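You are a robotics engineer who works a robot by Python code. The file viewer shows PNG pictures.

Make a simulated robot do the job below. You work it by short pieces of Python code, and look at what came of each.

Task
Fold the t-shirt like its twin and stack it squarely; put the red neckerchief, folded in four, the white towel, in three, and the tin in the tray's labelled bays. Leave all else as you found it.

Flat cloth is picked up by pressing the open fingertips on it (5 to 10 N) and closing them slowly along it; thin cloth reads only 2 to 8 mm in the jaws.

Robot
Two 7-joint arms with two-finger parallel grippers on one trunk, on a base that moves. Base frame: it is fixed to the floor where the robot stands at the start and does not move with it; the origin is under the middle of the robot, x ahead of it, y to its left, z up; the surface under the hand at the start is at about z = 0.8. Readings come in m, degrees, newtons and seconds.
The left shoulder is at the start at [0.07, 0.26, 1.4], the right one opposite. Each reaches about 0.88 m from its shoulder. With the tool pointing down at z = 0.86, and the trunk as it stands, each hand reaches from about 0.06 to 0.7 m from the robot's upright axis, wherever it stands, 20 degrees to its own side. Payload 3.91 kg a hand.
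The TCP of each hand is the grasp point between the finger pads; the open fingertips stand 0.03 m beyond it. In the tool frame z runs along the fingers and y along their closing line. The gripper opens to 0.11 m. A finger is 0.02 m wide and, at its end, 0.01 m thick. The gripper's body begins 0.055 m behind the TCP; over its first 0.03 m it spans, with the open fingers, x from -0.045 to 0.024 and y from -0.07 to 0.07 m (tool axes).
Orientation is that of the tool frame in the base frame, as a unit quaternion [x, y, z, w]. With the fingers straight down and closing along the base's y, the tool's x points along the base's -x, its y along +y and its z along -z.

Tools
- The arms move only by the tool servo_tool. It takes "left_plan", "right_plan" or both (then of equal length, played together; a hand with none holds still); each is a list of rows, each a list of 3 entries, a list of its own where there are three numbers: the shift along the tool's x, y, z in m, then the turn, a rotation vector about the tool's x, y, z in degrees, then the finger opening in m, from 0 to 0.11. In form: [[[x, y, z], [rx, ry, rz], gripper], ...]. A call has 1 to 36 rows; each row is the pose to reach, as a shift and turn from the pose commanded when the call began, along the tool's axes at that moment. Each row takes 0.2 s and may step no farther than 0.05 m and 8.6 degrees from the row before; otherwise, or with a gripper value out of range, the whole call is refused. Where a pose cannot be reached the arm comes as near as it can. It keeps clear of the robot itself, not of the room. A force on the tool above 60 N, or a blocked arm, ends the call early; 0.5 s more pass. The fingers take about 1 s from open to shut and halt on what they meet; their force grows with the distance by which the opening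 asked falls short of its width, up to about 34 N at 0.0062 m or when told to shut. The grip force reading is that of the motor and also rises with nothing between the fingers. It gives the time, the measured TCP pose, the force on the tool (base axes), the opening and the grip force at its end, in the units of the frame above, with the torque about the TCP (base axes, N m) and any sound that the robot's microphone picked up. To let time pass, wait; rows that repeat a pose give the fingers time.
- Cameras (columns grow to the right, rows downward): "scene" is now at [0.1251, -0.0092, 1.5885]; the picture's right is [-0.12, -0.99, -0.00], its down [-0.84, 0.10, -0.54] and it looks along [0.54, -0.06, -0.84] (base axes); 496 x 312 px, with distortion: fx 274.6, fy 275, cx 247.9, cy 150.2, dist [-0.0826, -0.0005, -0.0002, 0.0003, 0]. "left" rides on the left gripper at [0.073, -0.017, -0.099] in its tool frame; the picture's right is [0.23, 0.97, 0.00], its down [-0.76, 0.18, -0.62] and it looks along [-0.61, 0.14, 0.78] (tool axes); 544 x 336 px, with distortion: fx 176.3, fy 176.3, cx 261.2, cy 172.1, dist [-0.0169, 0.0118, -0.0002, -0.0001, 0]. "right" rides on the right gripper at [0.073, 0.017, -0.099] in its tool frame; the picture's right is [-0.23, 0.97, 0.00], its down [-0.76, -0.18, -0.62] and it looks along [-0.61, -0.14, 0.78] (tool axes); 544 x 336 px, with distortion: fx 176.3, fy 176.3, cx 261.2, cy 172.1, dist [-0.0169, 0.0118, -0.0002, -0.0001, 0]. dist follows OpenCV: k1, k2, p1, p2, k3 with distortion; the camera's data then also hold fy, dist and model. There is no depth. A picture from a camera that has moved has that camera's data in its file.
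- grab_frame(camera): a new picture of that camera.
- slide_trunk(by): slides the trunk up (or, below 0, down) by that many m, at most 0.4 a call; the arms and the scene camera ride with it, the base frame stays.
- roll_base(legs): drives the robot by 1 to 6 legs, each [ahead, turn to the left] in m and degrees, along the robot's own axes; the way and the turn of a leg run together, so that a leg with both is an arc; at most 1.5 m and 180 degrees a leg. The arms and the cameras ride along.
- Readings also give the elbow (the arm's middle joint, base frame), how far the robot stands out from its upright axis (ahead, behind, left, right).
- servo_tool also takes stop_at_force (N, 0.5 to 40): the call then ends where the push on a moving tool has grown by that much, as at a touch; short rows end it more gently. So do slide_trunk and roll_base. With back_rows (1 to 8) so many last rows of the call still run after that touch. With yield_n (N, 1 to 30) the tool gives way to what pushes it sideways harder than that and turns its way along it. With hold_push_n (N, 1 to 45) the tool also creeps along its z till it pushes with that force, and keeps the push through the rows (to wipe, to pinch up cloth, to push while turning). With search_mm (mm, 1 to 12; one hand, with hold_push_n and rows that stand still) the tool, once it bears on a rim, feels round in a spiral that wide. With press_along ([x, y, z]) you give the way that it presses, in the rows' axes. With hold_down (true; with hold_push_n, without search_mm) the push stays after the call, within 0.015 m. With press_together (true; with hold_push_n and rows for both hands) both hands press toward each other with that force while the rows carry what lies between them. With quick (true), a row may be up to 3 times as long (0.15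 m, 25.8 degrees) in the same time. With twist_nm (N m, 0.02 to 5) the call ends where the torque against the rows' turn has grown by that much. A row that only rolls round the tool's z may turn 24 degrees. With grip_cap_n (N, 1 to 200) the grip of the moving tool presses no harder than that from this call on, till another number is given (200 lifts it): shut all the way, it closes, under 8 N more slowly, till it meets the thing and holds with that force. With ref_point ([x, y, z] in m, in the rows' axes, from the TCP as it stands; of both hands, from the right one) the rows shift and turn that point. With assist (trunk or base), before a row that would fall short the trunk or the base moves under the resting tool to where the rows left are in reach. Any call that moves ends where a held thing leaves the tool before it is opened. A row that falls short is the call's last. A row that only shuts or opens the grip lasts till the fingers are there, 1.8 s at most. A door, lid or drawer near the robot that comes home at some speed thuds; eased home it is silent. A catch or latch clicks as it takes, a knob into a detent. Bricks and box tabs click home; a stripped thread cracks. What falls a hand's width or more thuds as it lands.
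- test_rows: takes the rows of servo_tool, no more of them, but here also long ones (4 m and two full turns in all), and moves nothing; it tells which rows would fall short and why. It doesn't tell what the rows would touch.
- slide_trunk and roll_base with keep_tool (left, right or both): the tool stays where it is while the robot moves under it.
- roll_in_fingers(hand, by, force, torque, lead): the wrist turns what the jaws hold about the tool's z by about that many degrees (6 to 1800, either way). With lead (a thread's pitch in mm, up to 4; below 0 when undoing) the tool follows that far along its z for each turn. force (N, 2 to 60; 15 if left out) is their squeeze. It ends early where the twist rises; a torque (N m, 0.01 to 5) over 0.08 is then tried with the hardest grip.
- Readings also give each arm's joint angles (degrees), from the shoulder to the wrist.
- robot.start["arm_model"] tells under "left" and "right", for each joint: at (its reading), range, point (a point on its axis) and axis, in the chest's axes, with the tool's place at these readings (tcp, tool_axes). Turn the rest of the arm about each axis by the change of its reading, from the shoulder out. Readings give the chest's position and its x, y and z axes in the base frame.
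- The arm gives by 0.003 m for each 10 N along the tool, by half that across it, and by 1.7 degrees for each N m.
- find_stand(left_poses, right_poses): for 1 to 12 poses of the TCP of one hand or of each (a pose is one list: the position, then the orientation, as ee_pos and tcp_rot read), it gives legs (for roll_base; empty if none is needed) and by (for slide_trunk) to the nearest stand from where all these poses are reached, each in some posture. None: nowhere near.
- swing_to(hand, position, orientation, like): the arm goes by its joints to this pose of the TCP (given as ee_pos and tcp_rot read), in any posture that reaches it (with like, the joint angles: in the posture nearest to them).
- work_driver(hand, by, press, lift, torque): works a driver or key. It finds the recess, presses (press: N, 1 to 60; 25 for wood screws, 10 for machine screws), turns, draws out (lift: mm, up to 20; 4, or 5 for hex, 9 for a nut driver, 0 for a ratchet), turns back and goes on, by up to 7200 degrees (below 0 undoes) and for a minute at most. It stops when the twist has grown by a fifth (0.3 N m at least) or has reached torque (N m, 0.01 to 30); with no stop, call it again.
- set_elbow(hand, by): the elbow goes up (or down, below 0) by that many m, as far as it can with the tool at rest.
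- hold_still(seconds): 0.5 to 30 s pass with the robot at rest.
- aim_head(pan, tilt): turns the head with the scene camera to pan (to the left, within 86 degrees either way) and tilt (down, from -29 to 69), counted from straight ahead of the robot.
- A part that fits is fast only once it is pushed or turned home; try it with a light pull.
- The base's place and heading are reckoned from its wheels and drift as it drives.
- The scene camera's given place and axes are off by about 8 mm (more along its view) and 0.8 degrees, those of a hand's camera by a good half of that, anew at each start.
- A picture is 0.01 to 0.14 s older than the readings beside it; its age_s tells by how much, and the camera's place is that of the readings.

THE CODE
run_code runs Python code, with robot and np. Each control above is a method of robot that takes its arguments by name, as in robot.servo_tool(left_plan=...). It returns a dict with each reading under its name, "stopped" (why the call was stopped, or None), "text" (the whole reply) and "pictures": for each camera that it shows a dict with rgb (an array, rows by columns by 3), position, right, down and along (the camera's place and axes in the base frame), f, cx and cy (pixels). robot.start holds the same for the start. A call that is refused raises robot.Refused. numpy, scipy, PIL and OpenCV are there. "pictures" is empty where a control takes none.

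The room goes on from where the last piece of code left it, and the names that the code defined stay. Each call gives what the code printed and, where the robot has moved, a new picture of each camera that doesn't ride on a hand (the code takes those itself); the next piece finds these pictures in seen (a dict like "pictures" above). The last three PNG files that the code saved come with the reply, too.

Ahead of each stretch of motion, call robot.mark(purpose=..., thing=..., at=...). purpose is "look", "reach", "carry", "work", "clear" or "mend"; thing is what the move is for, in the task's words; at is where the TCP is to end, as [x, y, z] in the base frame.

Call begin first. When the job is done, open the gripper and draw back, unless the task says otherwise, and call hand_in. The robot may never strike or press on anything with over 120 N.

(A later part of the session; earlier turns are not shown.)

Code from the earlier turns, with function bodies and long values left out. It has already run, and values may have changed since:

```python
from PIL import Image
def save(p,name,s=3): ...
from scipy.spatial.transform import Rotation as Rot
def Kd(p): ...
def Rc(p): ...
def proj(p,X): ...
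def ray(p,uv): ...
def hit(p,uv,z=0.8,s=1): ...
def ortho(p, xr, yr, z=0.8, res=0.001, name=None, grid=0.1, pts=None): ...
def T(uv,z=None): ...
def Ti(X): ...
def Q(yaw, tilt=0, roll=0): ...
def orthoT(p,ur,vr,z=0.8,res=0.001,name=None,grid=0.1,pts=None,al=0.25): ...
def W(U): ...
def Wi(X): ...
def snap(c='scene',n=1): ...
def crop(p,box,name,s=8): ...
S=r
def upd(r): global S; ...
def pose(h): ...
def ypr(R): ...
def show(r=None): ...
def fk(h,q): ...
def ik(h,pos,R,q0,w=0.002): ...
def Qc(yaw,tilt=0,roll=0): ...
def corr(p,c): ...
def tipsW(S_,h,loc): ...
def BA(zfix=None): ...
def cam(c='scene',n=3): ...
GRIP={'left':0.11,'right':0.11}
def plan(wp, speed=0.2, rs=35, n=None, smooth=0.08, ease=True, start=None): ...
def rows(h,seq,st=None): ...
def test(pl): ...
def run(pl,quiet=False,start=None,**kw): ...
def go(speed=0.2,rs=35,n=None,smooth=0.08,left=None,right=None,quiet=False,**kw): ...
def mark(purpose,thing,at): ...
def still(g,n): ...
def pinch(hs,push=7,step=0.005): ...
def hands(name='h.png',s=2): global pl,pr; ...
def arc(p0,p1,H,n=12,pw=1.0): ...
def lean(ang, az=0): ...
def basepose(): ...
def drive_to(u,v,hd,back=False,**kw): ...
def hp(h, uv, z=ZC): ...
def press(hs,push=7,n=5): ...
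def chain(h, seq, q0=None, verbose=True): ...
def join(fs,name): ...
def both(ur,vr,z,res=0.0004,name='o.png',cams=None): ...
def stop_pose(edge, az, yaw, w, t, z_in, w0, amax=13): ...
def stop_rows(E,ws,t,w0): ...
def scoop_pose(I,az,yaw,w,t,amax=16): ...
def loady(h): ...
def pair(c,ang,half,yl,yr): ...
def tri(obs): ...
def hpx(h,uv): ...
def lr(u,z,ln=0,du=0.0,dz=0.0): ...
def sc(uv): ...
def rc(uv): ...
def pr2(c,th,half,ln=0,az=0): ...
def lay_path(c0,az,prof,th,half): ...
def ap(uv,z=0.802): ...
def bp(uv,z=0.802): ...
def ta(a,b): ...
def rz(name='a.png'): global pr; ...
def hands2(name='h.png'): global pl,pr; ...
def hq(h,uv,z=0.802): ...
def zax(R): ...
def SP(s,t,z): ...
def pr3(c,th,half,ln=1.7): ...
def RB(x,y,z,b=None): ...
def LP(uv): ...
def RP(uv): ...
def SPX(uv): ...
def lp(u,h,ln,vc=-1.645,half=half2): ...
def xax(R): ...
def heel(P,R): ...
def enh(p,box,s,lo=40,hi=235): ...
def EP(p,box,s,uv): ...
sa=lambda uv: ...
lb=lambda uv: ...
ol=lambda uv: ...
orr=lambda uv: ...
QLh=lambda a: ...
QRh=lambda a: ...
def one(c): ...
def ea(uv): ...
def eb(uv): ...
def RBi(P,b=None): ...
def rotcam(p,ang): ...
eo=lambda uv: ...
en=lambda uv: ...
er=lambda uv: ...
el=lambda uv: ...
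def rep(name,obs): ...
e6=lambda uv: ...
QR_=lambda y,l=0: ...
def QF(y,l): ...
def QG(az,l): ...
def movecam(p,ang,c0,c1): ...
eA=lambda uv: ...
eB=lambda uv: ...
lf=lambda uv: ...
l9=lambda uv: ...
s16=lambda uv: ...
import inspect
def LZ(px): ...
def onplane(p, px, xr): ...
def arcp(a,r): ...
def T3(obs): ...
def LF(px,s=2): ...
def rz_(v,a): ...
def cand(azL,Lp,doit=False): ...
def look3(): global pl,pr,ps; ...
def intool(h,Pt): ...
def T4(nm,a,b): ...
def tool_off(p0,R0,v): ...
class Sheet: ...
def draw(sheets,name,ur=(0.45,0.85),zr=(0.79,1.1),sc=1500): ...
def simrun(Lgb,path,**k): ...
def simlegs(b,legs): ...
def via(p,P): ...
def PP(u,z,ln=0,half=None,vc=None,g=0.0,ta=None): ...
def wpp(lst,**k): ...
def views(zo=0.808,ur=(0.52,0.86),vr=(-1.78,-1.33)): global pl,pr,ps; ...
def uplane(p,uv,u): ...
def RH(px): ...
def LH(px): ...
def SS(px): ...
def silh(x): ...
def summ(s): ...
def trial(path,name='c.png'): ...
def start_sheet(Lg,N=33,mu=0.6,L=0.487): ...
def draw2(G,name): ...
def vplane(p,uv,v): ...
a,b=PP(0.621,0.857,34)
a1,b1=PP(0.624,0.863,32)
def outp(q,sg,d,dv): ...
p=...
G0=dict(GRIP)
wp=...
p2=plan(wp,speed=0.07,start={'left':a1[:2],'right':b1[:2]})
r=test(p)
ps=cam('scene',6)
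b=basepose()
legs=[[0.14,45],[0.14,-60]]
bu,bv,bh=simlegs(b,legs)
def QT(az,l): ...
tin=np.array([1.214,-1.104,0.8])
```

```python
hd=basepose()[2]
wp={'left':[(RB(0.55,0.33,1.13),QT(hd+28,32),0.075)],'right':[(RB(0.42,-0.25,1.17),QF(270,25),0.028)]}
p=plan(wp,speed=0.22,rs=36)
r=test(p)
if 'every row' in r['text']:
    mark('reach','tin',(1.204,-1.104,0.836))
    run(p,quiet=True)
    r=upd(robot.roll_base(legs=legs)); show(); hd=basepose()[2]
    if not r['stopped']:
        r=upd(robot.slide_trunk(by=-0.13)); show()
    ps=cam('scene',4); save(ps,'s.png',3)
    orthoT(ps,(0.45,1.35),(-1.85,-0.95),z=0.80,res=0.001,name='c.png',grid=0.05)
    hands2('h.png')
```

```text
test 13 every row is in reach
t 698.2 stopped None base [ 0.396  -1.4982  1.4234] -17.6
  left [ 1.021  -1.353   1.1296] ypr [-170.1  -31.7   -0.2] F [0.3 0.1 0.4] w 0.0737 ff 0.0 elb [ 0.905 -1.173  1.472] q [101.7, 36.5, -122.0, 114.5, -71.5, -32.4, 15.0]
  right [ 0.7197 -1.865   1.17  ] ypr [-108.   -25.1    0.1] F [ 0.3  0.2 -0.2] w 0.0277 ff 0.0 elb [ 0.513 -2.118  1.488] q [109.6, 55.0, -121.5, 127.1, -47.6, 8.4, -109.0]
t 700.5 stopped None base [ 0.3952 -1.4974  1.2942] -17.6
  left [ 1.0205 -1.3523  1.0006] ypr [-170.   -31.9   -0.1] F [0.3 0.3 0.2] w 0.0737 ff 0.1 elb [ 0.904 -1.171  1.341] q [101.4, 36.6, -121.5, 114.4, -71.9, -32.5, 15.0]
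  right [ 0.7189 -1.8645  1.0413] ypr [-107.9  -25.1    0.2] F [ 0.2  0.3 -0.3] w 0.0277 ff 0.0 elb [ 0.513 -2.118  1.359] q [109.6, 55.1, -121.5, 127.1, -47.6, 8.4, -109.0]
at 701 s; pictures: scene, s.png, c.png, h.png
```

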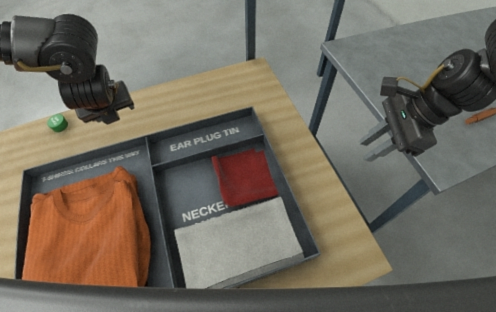

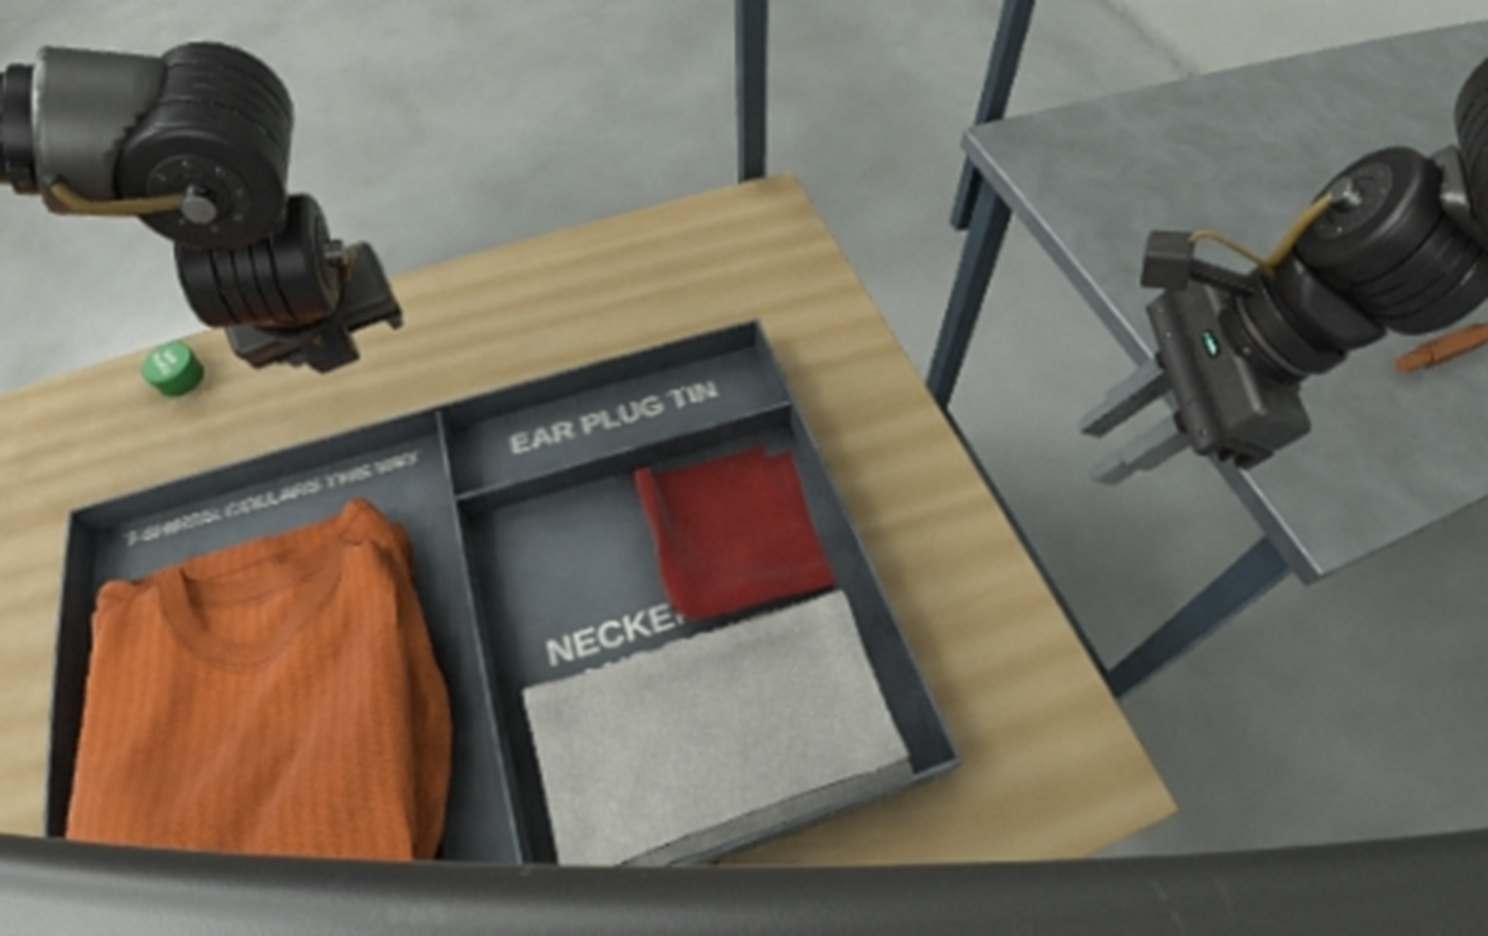

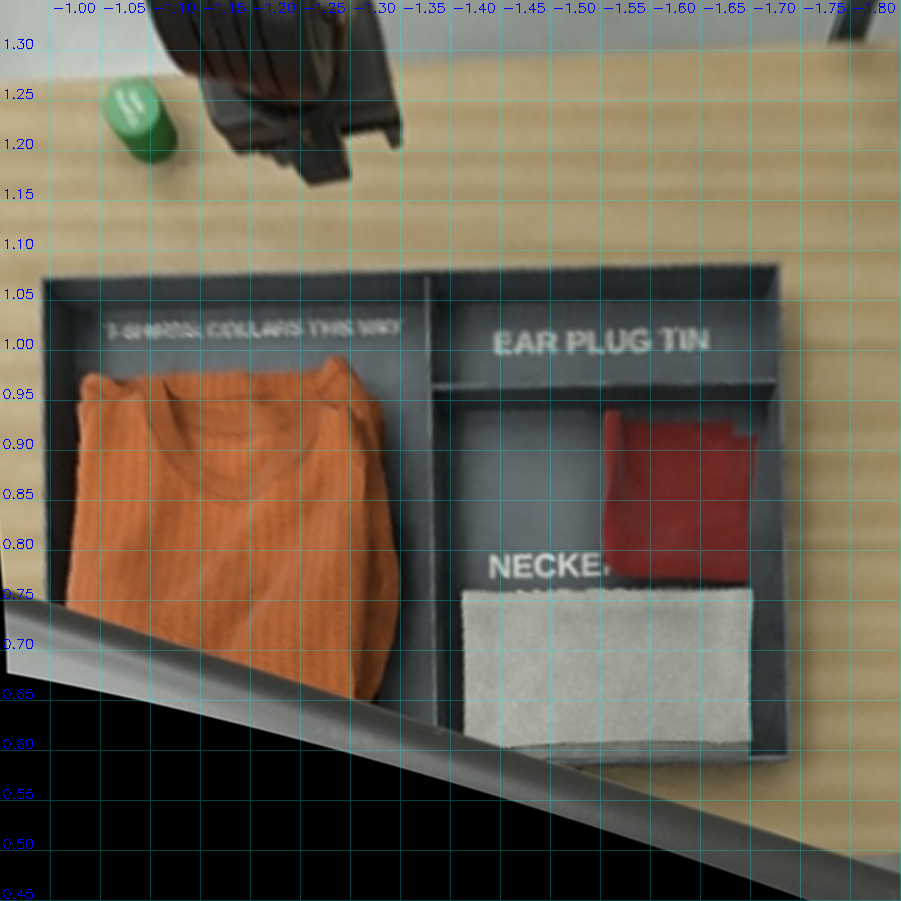

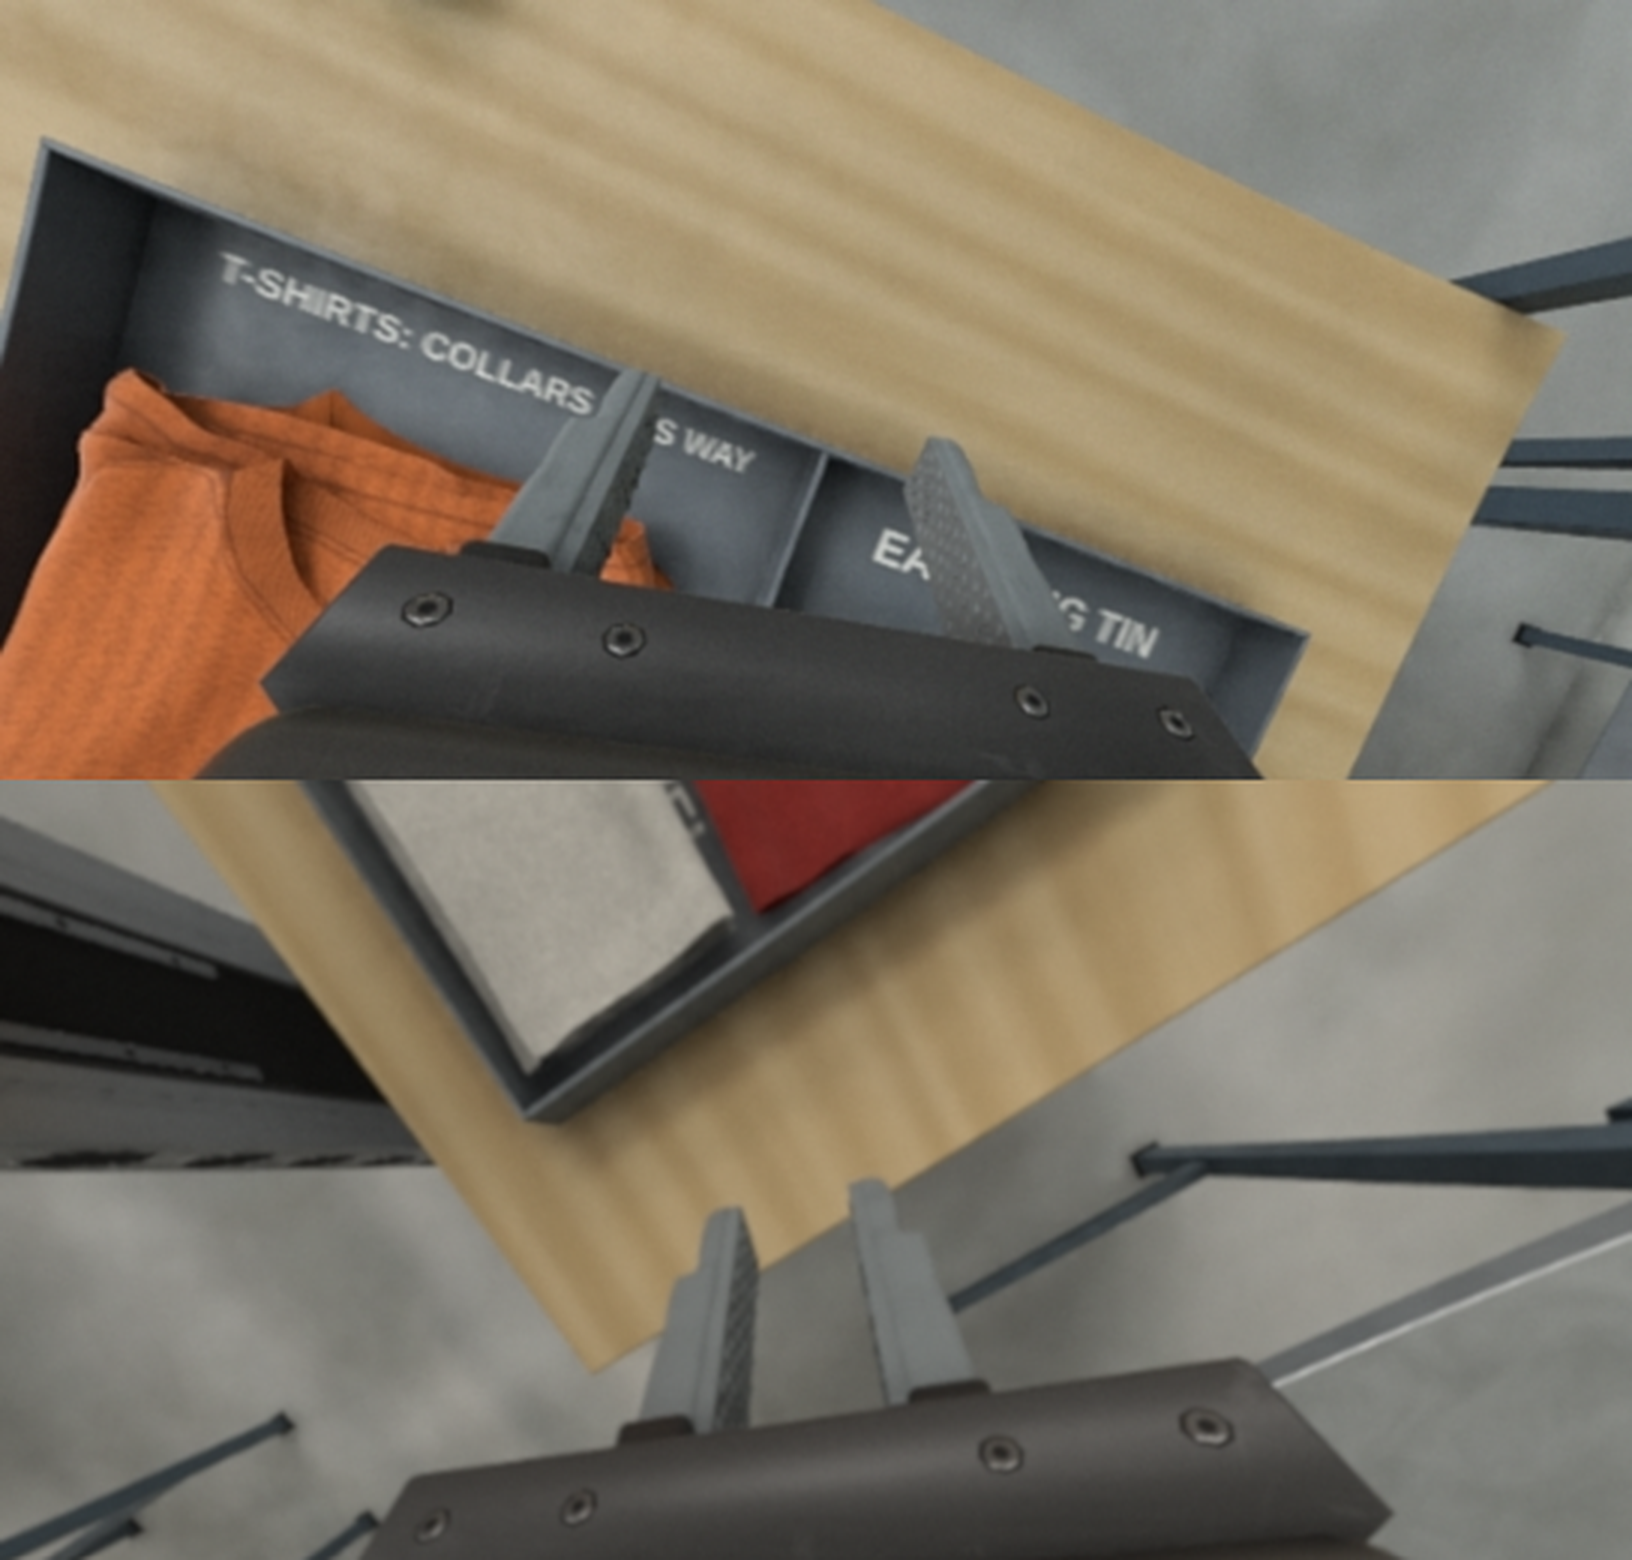

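```python
RT=QT(14,32); tin=np.array([1.212,-1.101,0.822])
Gp=tin-0.016*zax(RT); pre=Gp-0.075*zax(RT)
p=plan({'left':[(pre+np.array([-0.03,-0.04,0.05]),RT,0.078),(pre,RT,0.078)]},speed=0.2,smooth=0.15)
pt={'left':p['left']+[(Gp,RT,0.078)]}
r=test(pt)
if 'every row' in r['text']:
    mark('reach','tin',Gp)
    run(p)
    pl=cam('left',3); ps=cam('scene',3)
    enh(pl,(170,20,370,220),5,20,235).save('h.png')
    orthoT(pl,(1.13,1.29),(-1.18,-1.02),z=0.831,res=0.0002,name='c.png',grid=0.02)
```

```text
test 11 every row is in reach
t 703.0 stopped None base [ 0.3956 -1.4975  1.2937] -17.6
  left [ 1.1655 -1.1118  0.8983] ypr [-166.3  -31.8   -0.3] F [0.2 0.3 0.2] w 0.0769 ff 0.1 elb [ 0.855 -1.06   1.258] q [85.2, 55.2, -121.8, 69.8, -34.5, -15.5, -41.6]
  right [ 0.7193 -1.8647  1.0407] ypr [-107.9  -25.1    0.1] F [ 0.3  0.3 -0.2] w 0.0277 ff 0.1 elb [ 0.513 -2.118  1.359] q [109.6, 55.1, -121.5, 127.1, -47.6, 8.4, -109.0]
   ["left joints allow a turn about the tool's z of: [140.0, -360.0]"]
at 703 s; pictures: scene, h.png, c.png
```

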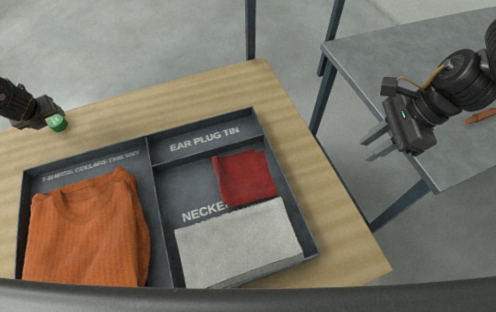

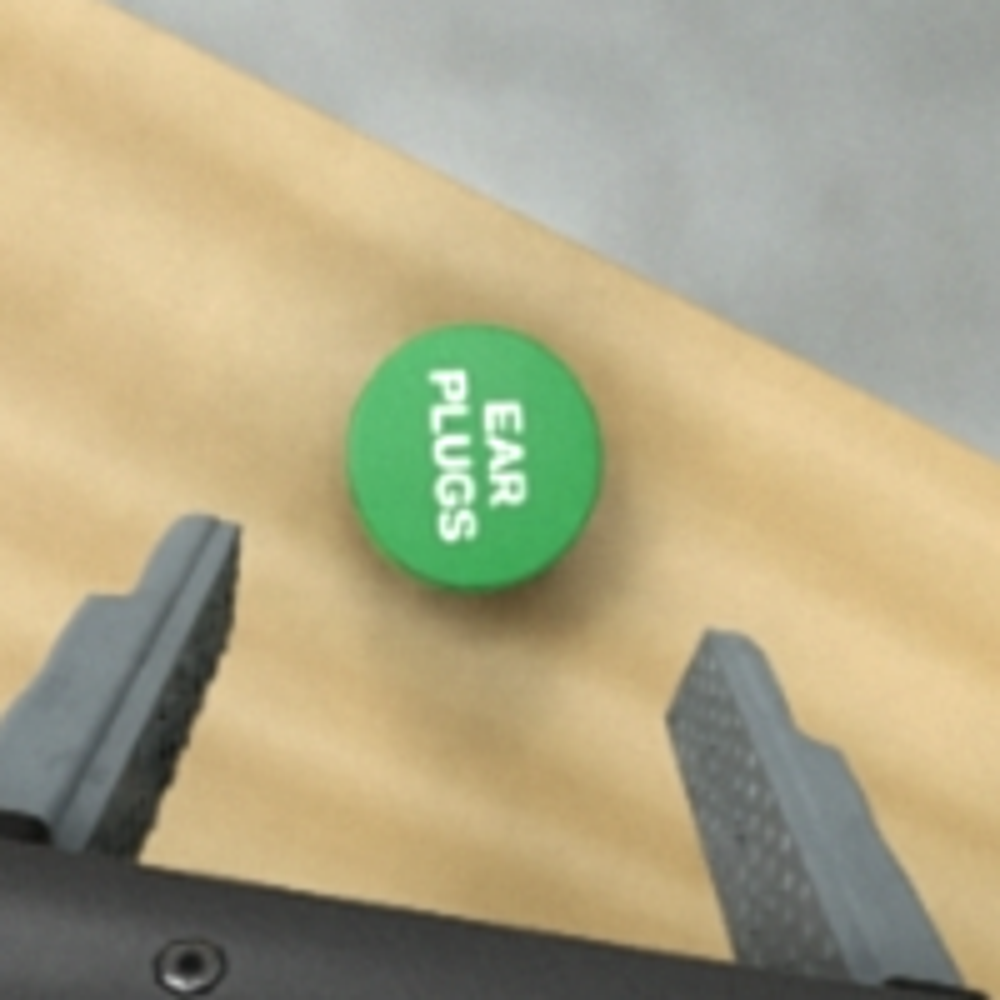

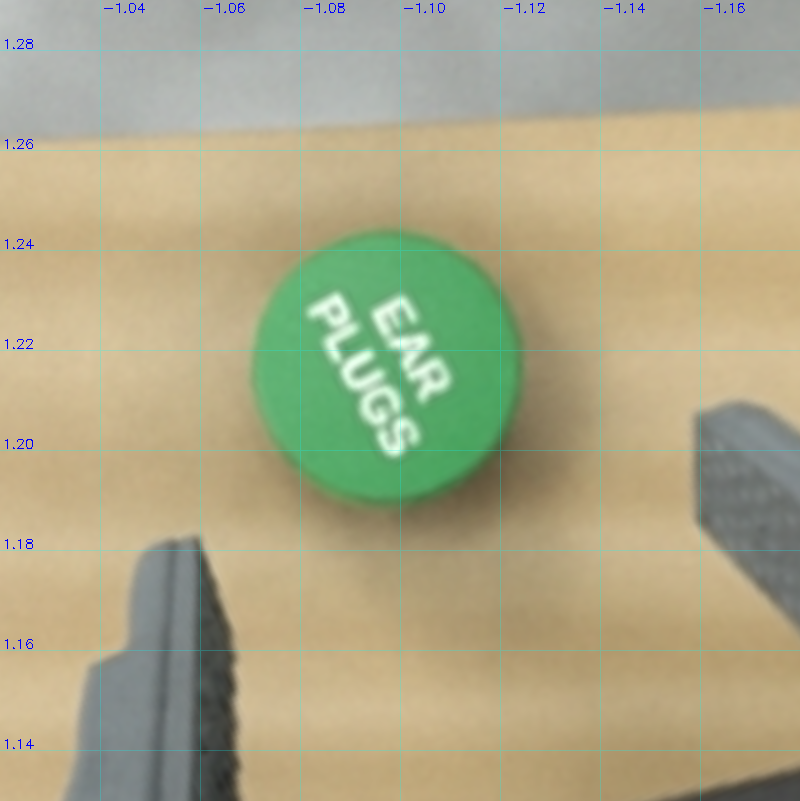

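```python
tin=np.array([1.2155,-1.0975,0.822]); Gp=tin-0.016*zax(RT)
mark('reach','tin',Gp)
p=plan({'left':[(Gp-0.03*zax(RT),RT,0.076),(Gp,RT,0.072)]},speed=0.1)
r=run(p)
if not r['stopped']:
    r=run({'left':[(Gp,RT,0.04),(Gp,RT,0.0),(Gp,RT,0.0)]},grip_cap_n=18)
    pl=cam('left',2); enh(pl,(170,60,370,260),5,20,235).save('h.png')
```

```text
t 704.7 stopped None base [ 0.3958 -1.4976  1.2937] -17.6
  left [ 1.2064 -1.1009  0.8356] ypr [-166.1  -32.2    0.1] F [0.2 0.3 0.3] w 0.0737 ff 0.0 elb [ 0.875 -1.121  1.194] q [73.1, 44.1, -120.9, 43.4, -26.0, -2.6, -44.6]
  right [ 0.7195 -1.8648  1.0406] ypr [-107.9  -25.1    0.1] F [ 0.5  0.5 -0.2] w 0.0277 ff 0.0 elb [ 0.513 -2.118  1.359] q [109.6, 55.1, -121.5, 127.1, -47.6, 8.4, -109.0]
   ["left joints allow a turn about the tool's z of: [140.0, -360.0]"]
t 706.1 stopped None base [ 0.3957 -1.4975  1.2937] -17.6
  left [ 1.2086 -1.099   0.8354] ypr [-165.6  -32.    -0.1] F [-0.   0.2  0.8] w 0.0544 ff 16.5 elb [ 0.876 -1.125  1.192] q [72.8, 43.3, -120.9, 41.4, -26.7, -1.5, -44.5]
  right [ 0.7193 -1.8647  1.0406] ypr [-107.9  -25.1    0.1] F [ 0.5  0.3 -0.1] w 0.0277 ff 0.1 elb [ 0.513 -2.118  1.359] q [109.6, 55.1, -121.5, 127.1, -47.6, 8.4, -109.0]
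   ["left joints allow a turn about the tool's z of: [140.0, -360.0]"]
at 706 s; pictures: scene, h.png
```

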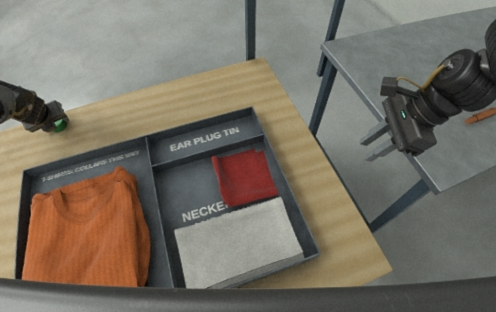

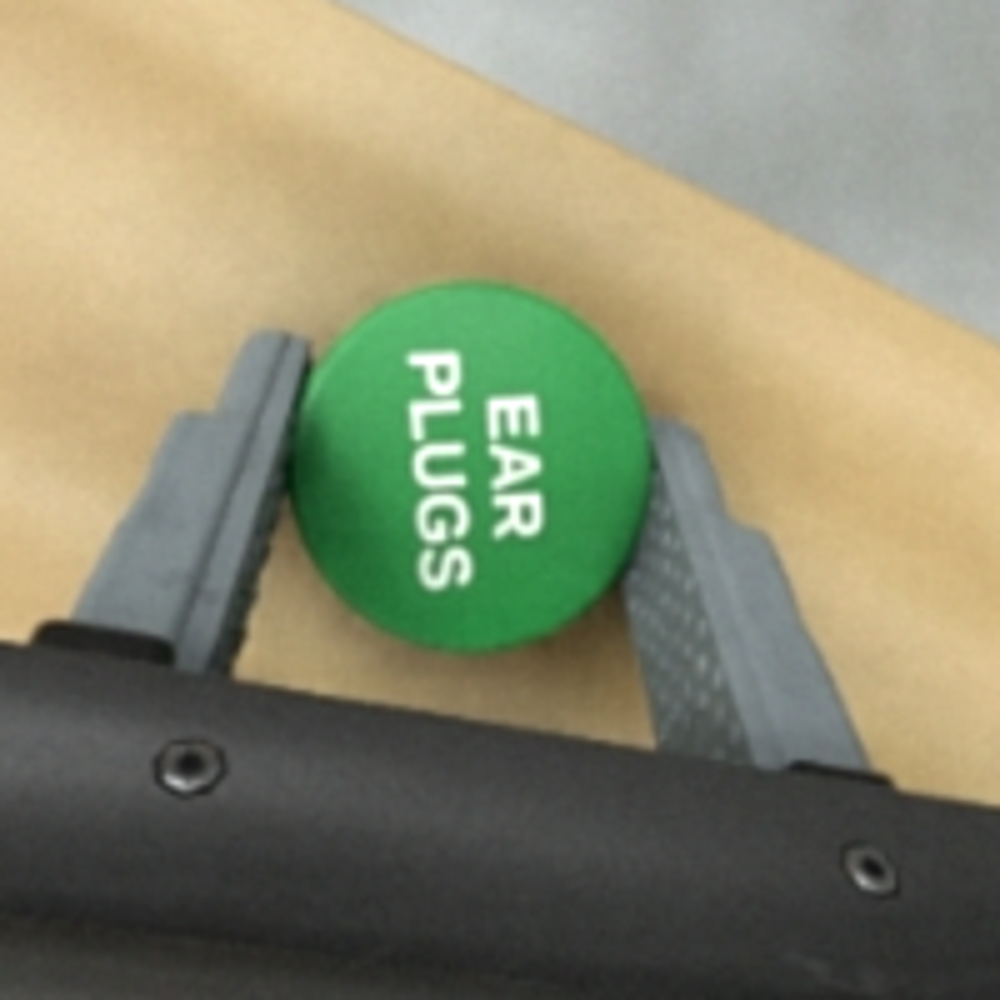

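```python
RP_=QT(1,32); dst=np.array([1.003,-1.545,0.826]); Dp=dst-0.016*zax(RP_)
wp={'left':[(Gp+np.array([-0.005,-0.005,0.055]),RT,0.0),(np.array([1.16,-1.20,0.925]),QT(11,32),0.0),(np.array([1.03,-1.47,0.925]),QT(3,32),0.0),(Dp+[0,0,0.06],RP_,0.0),(Dp+[0,0,0.012],RP_,0.0)]}
p=plan(wp,speed=0.2,smooth=0.12)
r=test({'left':p['left']+[(Dp,RP_,0.0)]})
print(np.array([q[0] for q in p['left']]).round(3))
if 'every row' in r['text']:
    mark('carry','tin',Dp)
    run(p)
    pl=cam('left',2); enh(pl,(120,20,420,260),4,10,200).save('h.png')
    orthoT(pl,(0.92,1.10),(-1.66,-1.43),z=0.804,res=0.00025,name='c.png',grid=0.02)
```

```text
test 19 every row is in reach
[[ 1.207 -1.101  0.848]
 [ 1.203 -1.106  0.872]
 [ 1.194 -1.124  0.895]
 [ 1.18  -1.155  0.909]
 [ 1.165 -1.187  0.919]
 [ 1.15  -1.22   0.924]
 [ 1.134 -1.254  0.925]
 [ 1.118 -1.288  0.925]
 [ 1.102 -1.321  0.925]
 [ 1.086 -1.355  0.925]
 [ 1.069 -1.388  0.925]
 [ 1.053 -1.422  0.925]
 [ 1.037 -1.455  0.924]
 [ 1.021 -1.488  0.918]
 [ 1.007 -1.519  0.907]
 [ 0.997 -1.54   0.887]
 [ 0.995 -1.545  0.864]
 [ 0.995 -1.545  0.852]]
t 710.1 stopped None base [ 0.3957 -1.4977  1.2932] -17.6
  left [ 0.9929 -1.5447  0.8529] ypr [-179.1  -31.9    0.2] F [0.2 0.2 0. ] w 0.0542 ff 19.0 elb [ 0.903 -1.348  1.209] q [79.2, 9.7, -117.1, 85.5, -63.4, -40.2, 6.0]
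  right [ 0.7198 -1.8645  1.0404] ypr [-107.9  -25.1    0.1] F [ 0.4  0.5 -0.1] w 0.0277 ff 0.0 elb [ 0.513 -2.118  1.358] q [109.7, 55.0, -121.5, 127.1, -47.6, 8.5, -109.0]
   ["left joints allow a turn about the tool's z of: [190.0, -360.0]"]
at 710 s; pictures: scene, h.png, c.png
```

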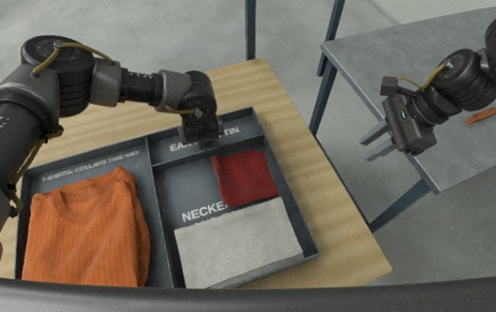

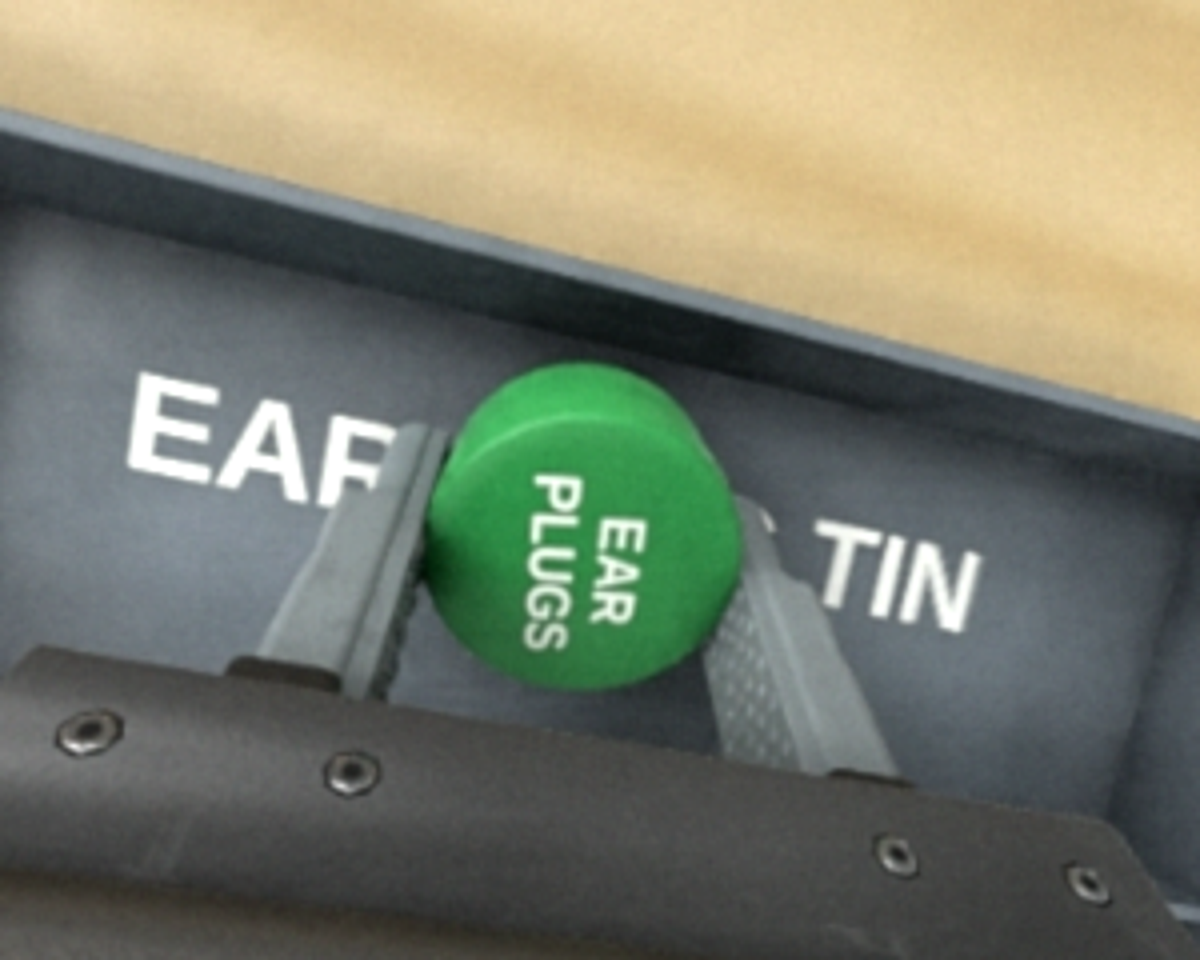

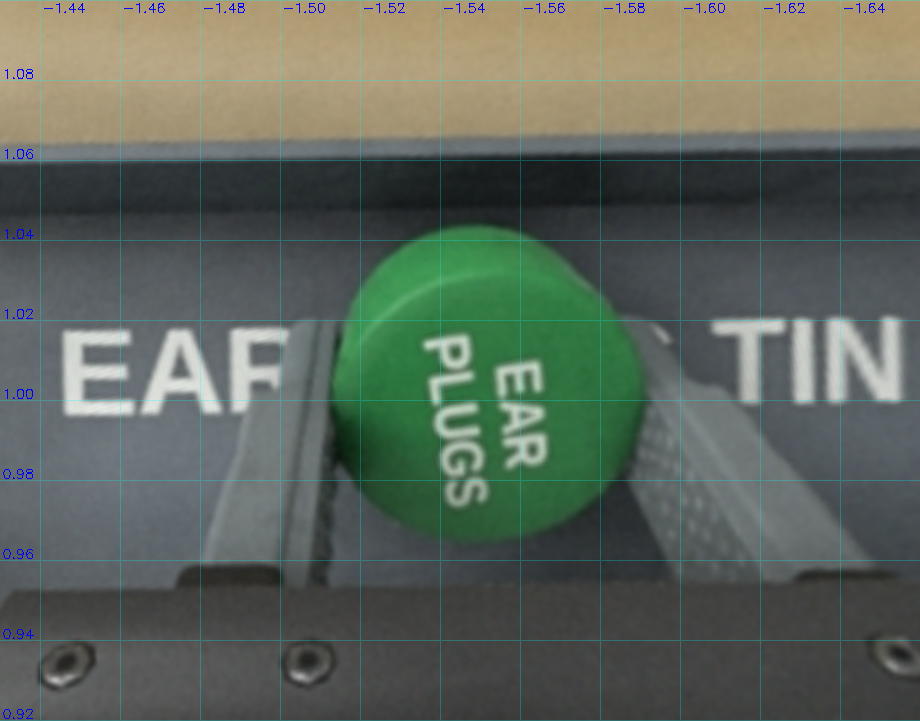

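```python
from scipy.optimize import least_squares
lid=np.array([(427,535),(445,478),(490,435),(540,416),(590,413),(650,425),(700,455),(735,500),(744,550),(725,615),(680,662),(630,685),(580,690),(525,680),(470,645),(437,595)],float)
bot=np.array([(470,422),(510,383),(585,362),(650,379),(690,412)],float)
pL,RL=pose('left'); pLb=W(pL)
def circ(c,tl,r=0.0272,off=0):
    ax=Rot.from_euler('y',tl,degrees=True).apply([0,0,-1.0]); e1=np.array([0,1.0,0]); e2=np.cross(ax,e1); t=np.linspace(0,2*np.pi,720)[:,None]
    return pLb+RL.apply(np.array(c)-off*ax+r*(np.cos(t)*e1+np.sin(t)*e2)),RL.apply(ax)
def res(q):
    out=[]
    for pts,off in ((lid,0),(bot,q[4])):
        X,_=circ(q[:3],q[3],off=off); uv=(proj(pl,X)-[120,20]+.5)*4
        out+=[np.min(np.linalg.norm(uv-p_,axis=1)) for p_ in pts]
    return np.array(out+[(q[4]-0.031)*1000])
for t0 in (-30,0,20):
    f=least_squares(res,[0.005,0,0.008,t0,0.031],x_scale=[.01,.01,.01,10,.01],diff_step=None)
    X,ax=circ(f.x[:3],f.x[3]); axT=Wi(pLb+ax)-pL
    print(f.x.round(4),round(f.cost,1),'axis',axT.round(3),'tilt %.1f'%np.degrees(np.arctan2(axT[0],axT[2])),'lid centre',Wi(X.mean(0)).round(4))
```

```text
[ 0.005  -0.0004  0.0008 -5.2778  0.0293] 55.1 axis [-0.448 -0.003  0.894] tilt -26.6 lid centre [ 0.9975 -1.5443  0.8548]
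[ 0.005  -0.0004  0.0008 -5.2288  0.0289] 54.9 axis [-0.448 -0.003  0.894] tilt -26.6 lid centre [ 0.9975 -1.5443  0.8549]
[ 0.005  -0.0004  0.0008 -5.2777  0.0293] 55.1 axis [-0.448 -0.003  0.894] tilt -26.6 lid centre [ 0.9975 -1.5443  0.8548]
at 710 s; pictures: none, as the robot has not moved
```

```python
RP_=QT(1,6); bc=np.array([0.002,0,0.031])
def tcp_for(bottom,R): return Wi(W(np.array(bottom))-R.apply(bc))
H1=tcp_for((1.002,-1.545,0.814),RP_); H2=tcp_for((1.002,-1.545,0.801),RP_)
p=plan({'left':[(H1,RP_,0.0)]},speed=0.1,rs=25)
r=test({'left':p['left']+[(H2,RP_,0.0)]})
if 'every row' in r['text']:
    mark('carry','tin',H2)
    r=run(p)
    if not r['stopped']:
        r=run(plan({'left':[(H2,RP_,0.0)]},n=5,ease=False),stop_at_force=2.5)
    pl=cam('left',2); enh(pl,(120,20,420,260),4,10,200).save('h.png')
```

```text
test 9 every row is in reach
t 712.0 stopped None base [ 0.3958 -1.4976  1.2932] -17.6
  left [ 0.9962 -1.5453  0.8448] ypr [-179.1   -6.    -0. ] F [0.1 0.1 0.2] w 0.0542 ff 19.2 elb [ 0.904 -1.344  1.211] q [79.1, 10.4, -111.0, 68.5, -63.5, -7.8, -12.0]
  right [ 0.7198 -1.8644  1.0404] ypr [-107.9  -25.1    0.1] F [ 0.4  0.4 -0.3] w 0.0277 ff 0.1 elb [ 0.513 -2.118  1.358] q [109.7, 55.0, -121.5, 127.1, -47.6, 8.5, -109.0]
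   ["left joints allow a turn about the tool's z of: [180.0, -200.0]"]
t 713.6 stopped stopped in row 5 (left hand): the force on the tool changed by as much as was asked; the commanded pose now lies on the row's line, as far along as the tool got base [ 0.3955 -1.4977  1.2931] -17.6
  left [ 0.9969 -1.545   0.8359] ypr [-179.2   -6.2   -0. ] F [0.1 0.1 0.8] w 0.0542 ff 18.7 elb [ 0.902 -1.346  1.205] q [78.2, 10.0, -111.4, 67.1, -62.6, -7.9, -12.9]
  right [ 0.7195 -1.8646  1.0403] ypr [-108.   -25.1    0.1] F [ 0.1  0.4 -0.1] w 0.0277 ff 0.0 elb [ 0.513 -2.118  1.358] q [109.7, 55.0, -121.5, 127.1, -47.6, 8.5, -109.0]
   ["left joints allow a turn about the tool's z of: [180.0, -200.0]", "stopped in row 5 (left hand): the force on the tool changed by as much as was asked; the commanded pose now lies on the row's line, as far along as the tool got"]
at 714 s; pictures: scene, h.png
```

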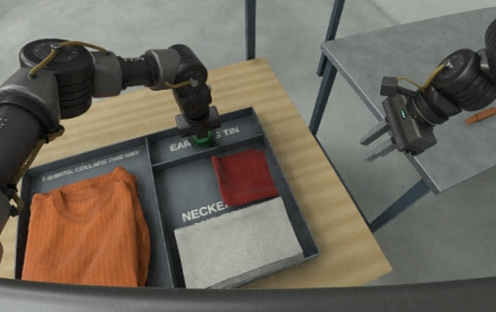

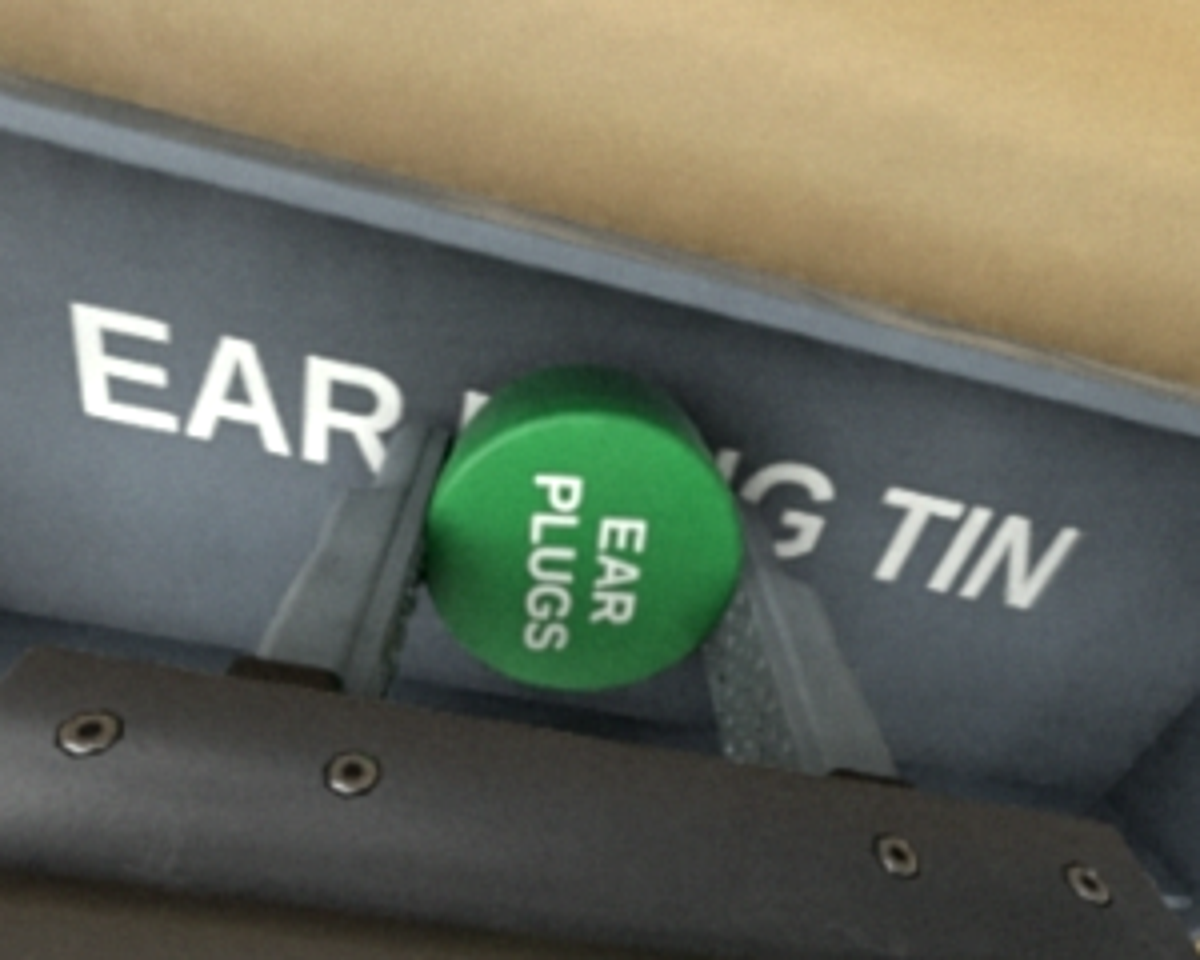

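```python
p0,R0=pose('left')
p={'left':[(p0+[0,0,0.0005],RP_,0.066),(p0+[0,0,0.002],RP_,0.078),(p0+[0,0,0.003],RP_,0.078)]}
G0=dict(GRIP); GRIP['left']=0.078
end=np.array([0.86,-1.17,1.10])
p2=plan({'left':[(p0+[0,0,0.07],RP_,0.078),(np.array([0.95,-1.42,1.02]),QT(8,8),0.078),(end,QT(20,10),0.078)]},speed=0.2,smooth=0.12,start={'left':p['left'][-1][:2]}); GRIP.update(G0)
p['left']+=p2['left']
r=test(p)
if 'every row' in r['text']:
    mark('clear','tin',end)
    run(p,grip_cap_n=200)
    ps=cam('scene',5); save(ps,'s.png',3); pl=cam('left',4); pr=cam('right',2)
    Image.fromarray(pl['rgb'][:260]).resize((544*3,260*3),Image.LANCZOS).save('h.png')
    orthoT(ps,(0.55,1.12),(-1.78,-0.98),z=0.82,res=0.0006,name='c.png',grid=0.05,al=0.15)
```

```text
test 19 every row is in reach
t 717.9 stopped None base [ 0.3957 -1.4975  1.2933] -17.6
  left [ 0.8591 -1.1705  1.0997] ypr [-159.7   -9.7    0. ] F [ 0.1 -0.3  0.2] w 0.0783 ff 0.1 elb [ 0.744 -0.965  1.39 ] q [143.2, 72.0, -137.0, 141.9, -83.6, 3.0, 12.1]
  right [ 0.7196 -1.8645  1.0404] ypr [-108.   -25.1    0.1] F [ 0.3  0.4 -0.1] w 0.0277 ff 0.0 elb [ 0.513 -2.118  1.358] q [109.6, 55.0, -121.5, 127.0, -47.6, 8.5, -109.0]
   ["left joints allow a turn about the tool's z of: [180.0, -160.0]"]
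at 718 s; pictures: scene, s.png, h.png, c.png
```

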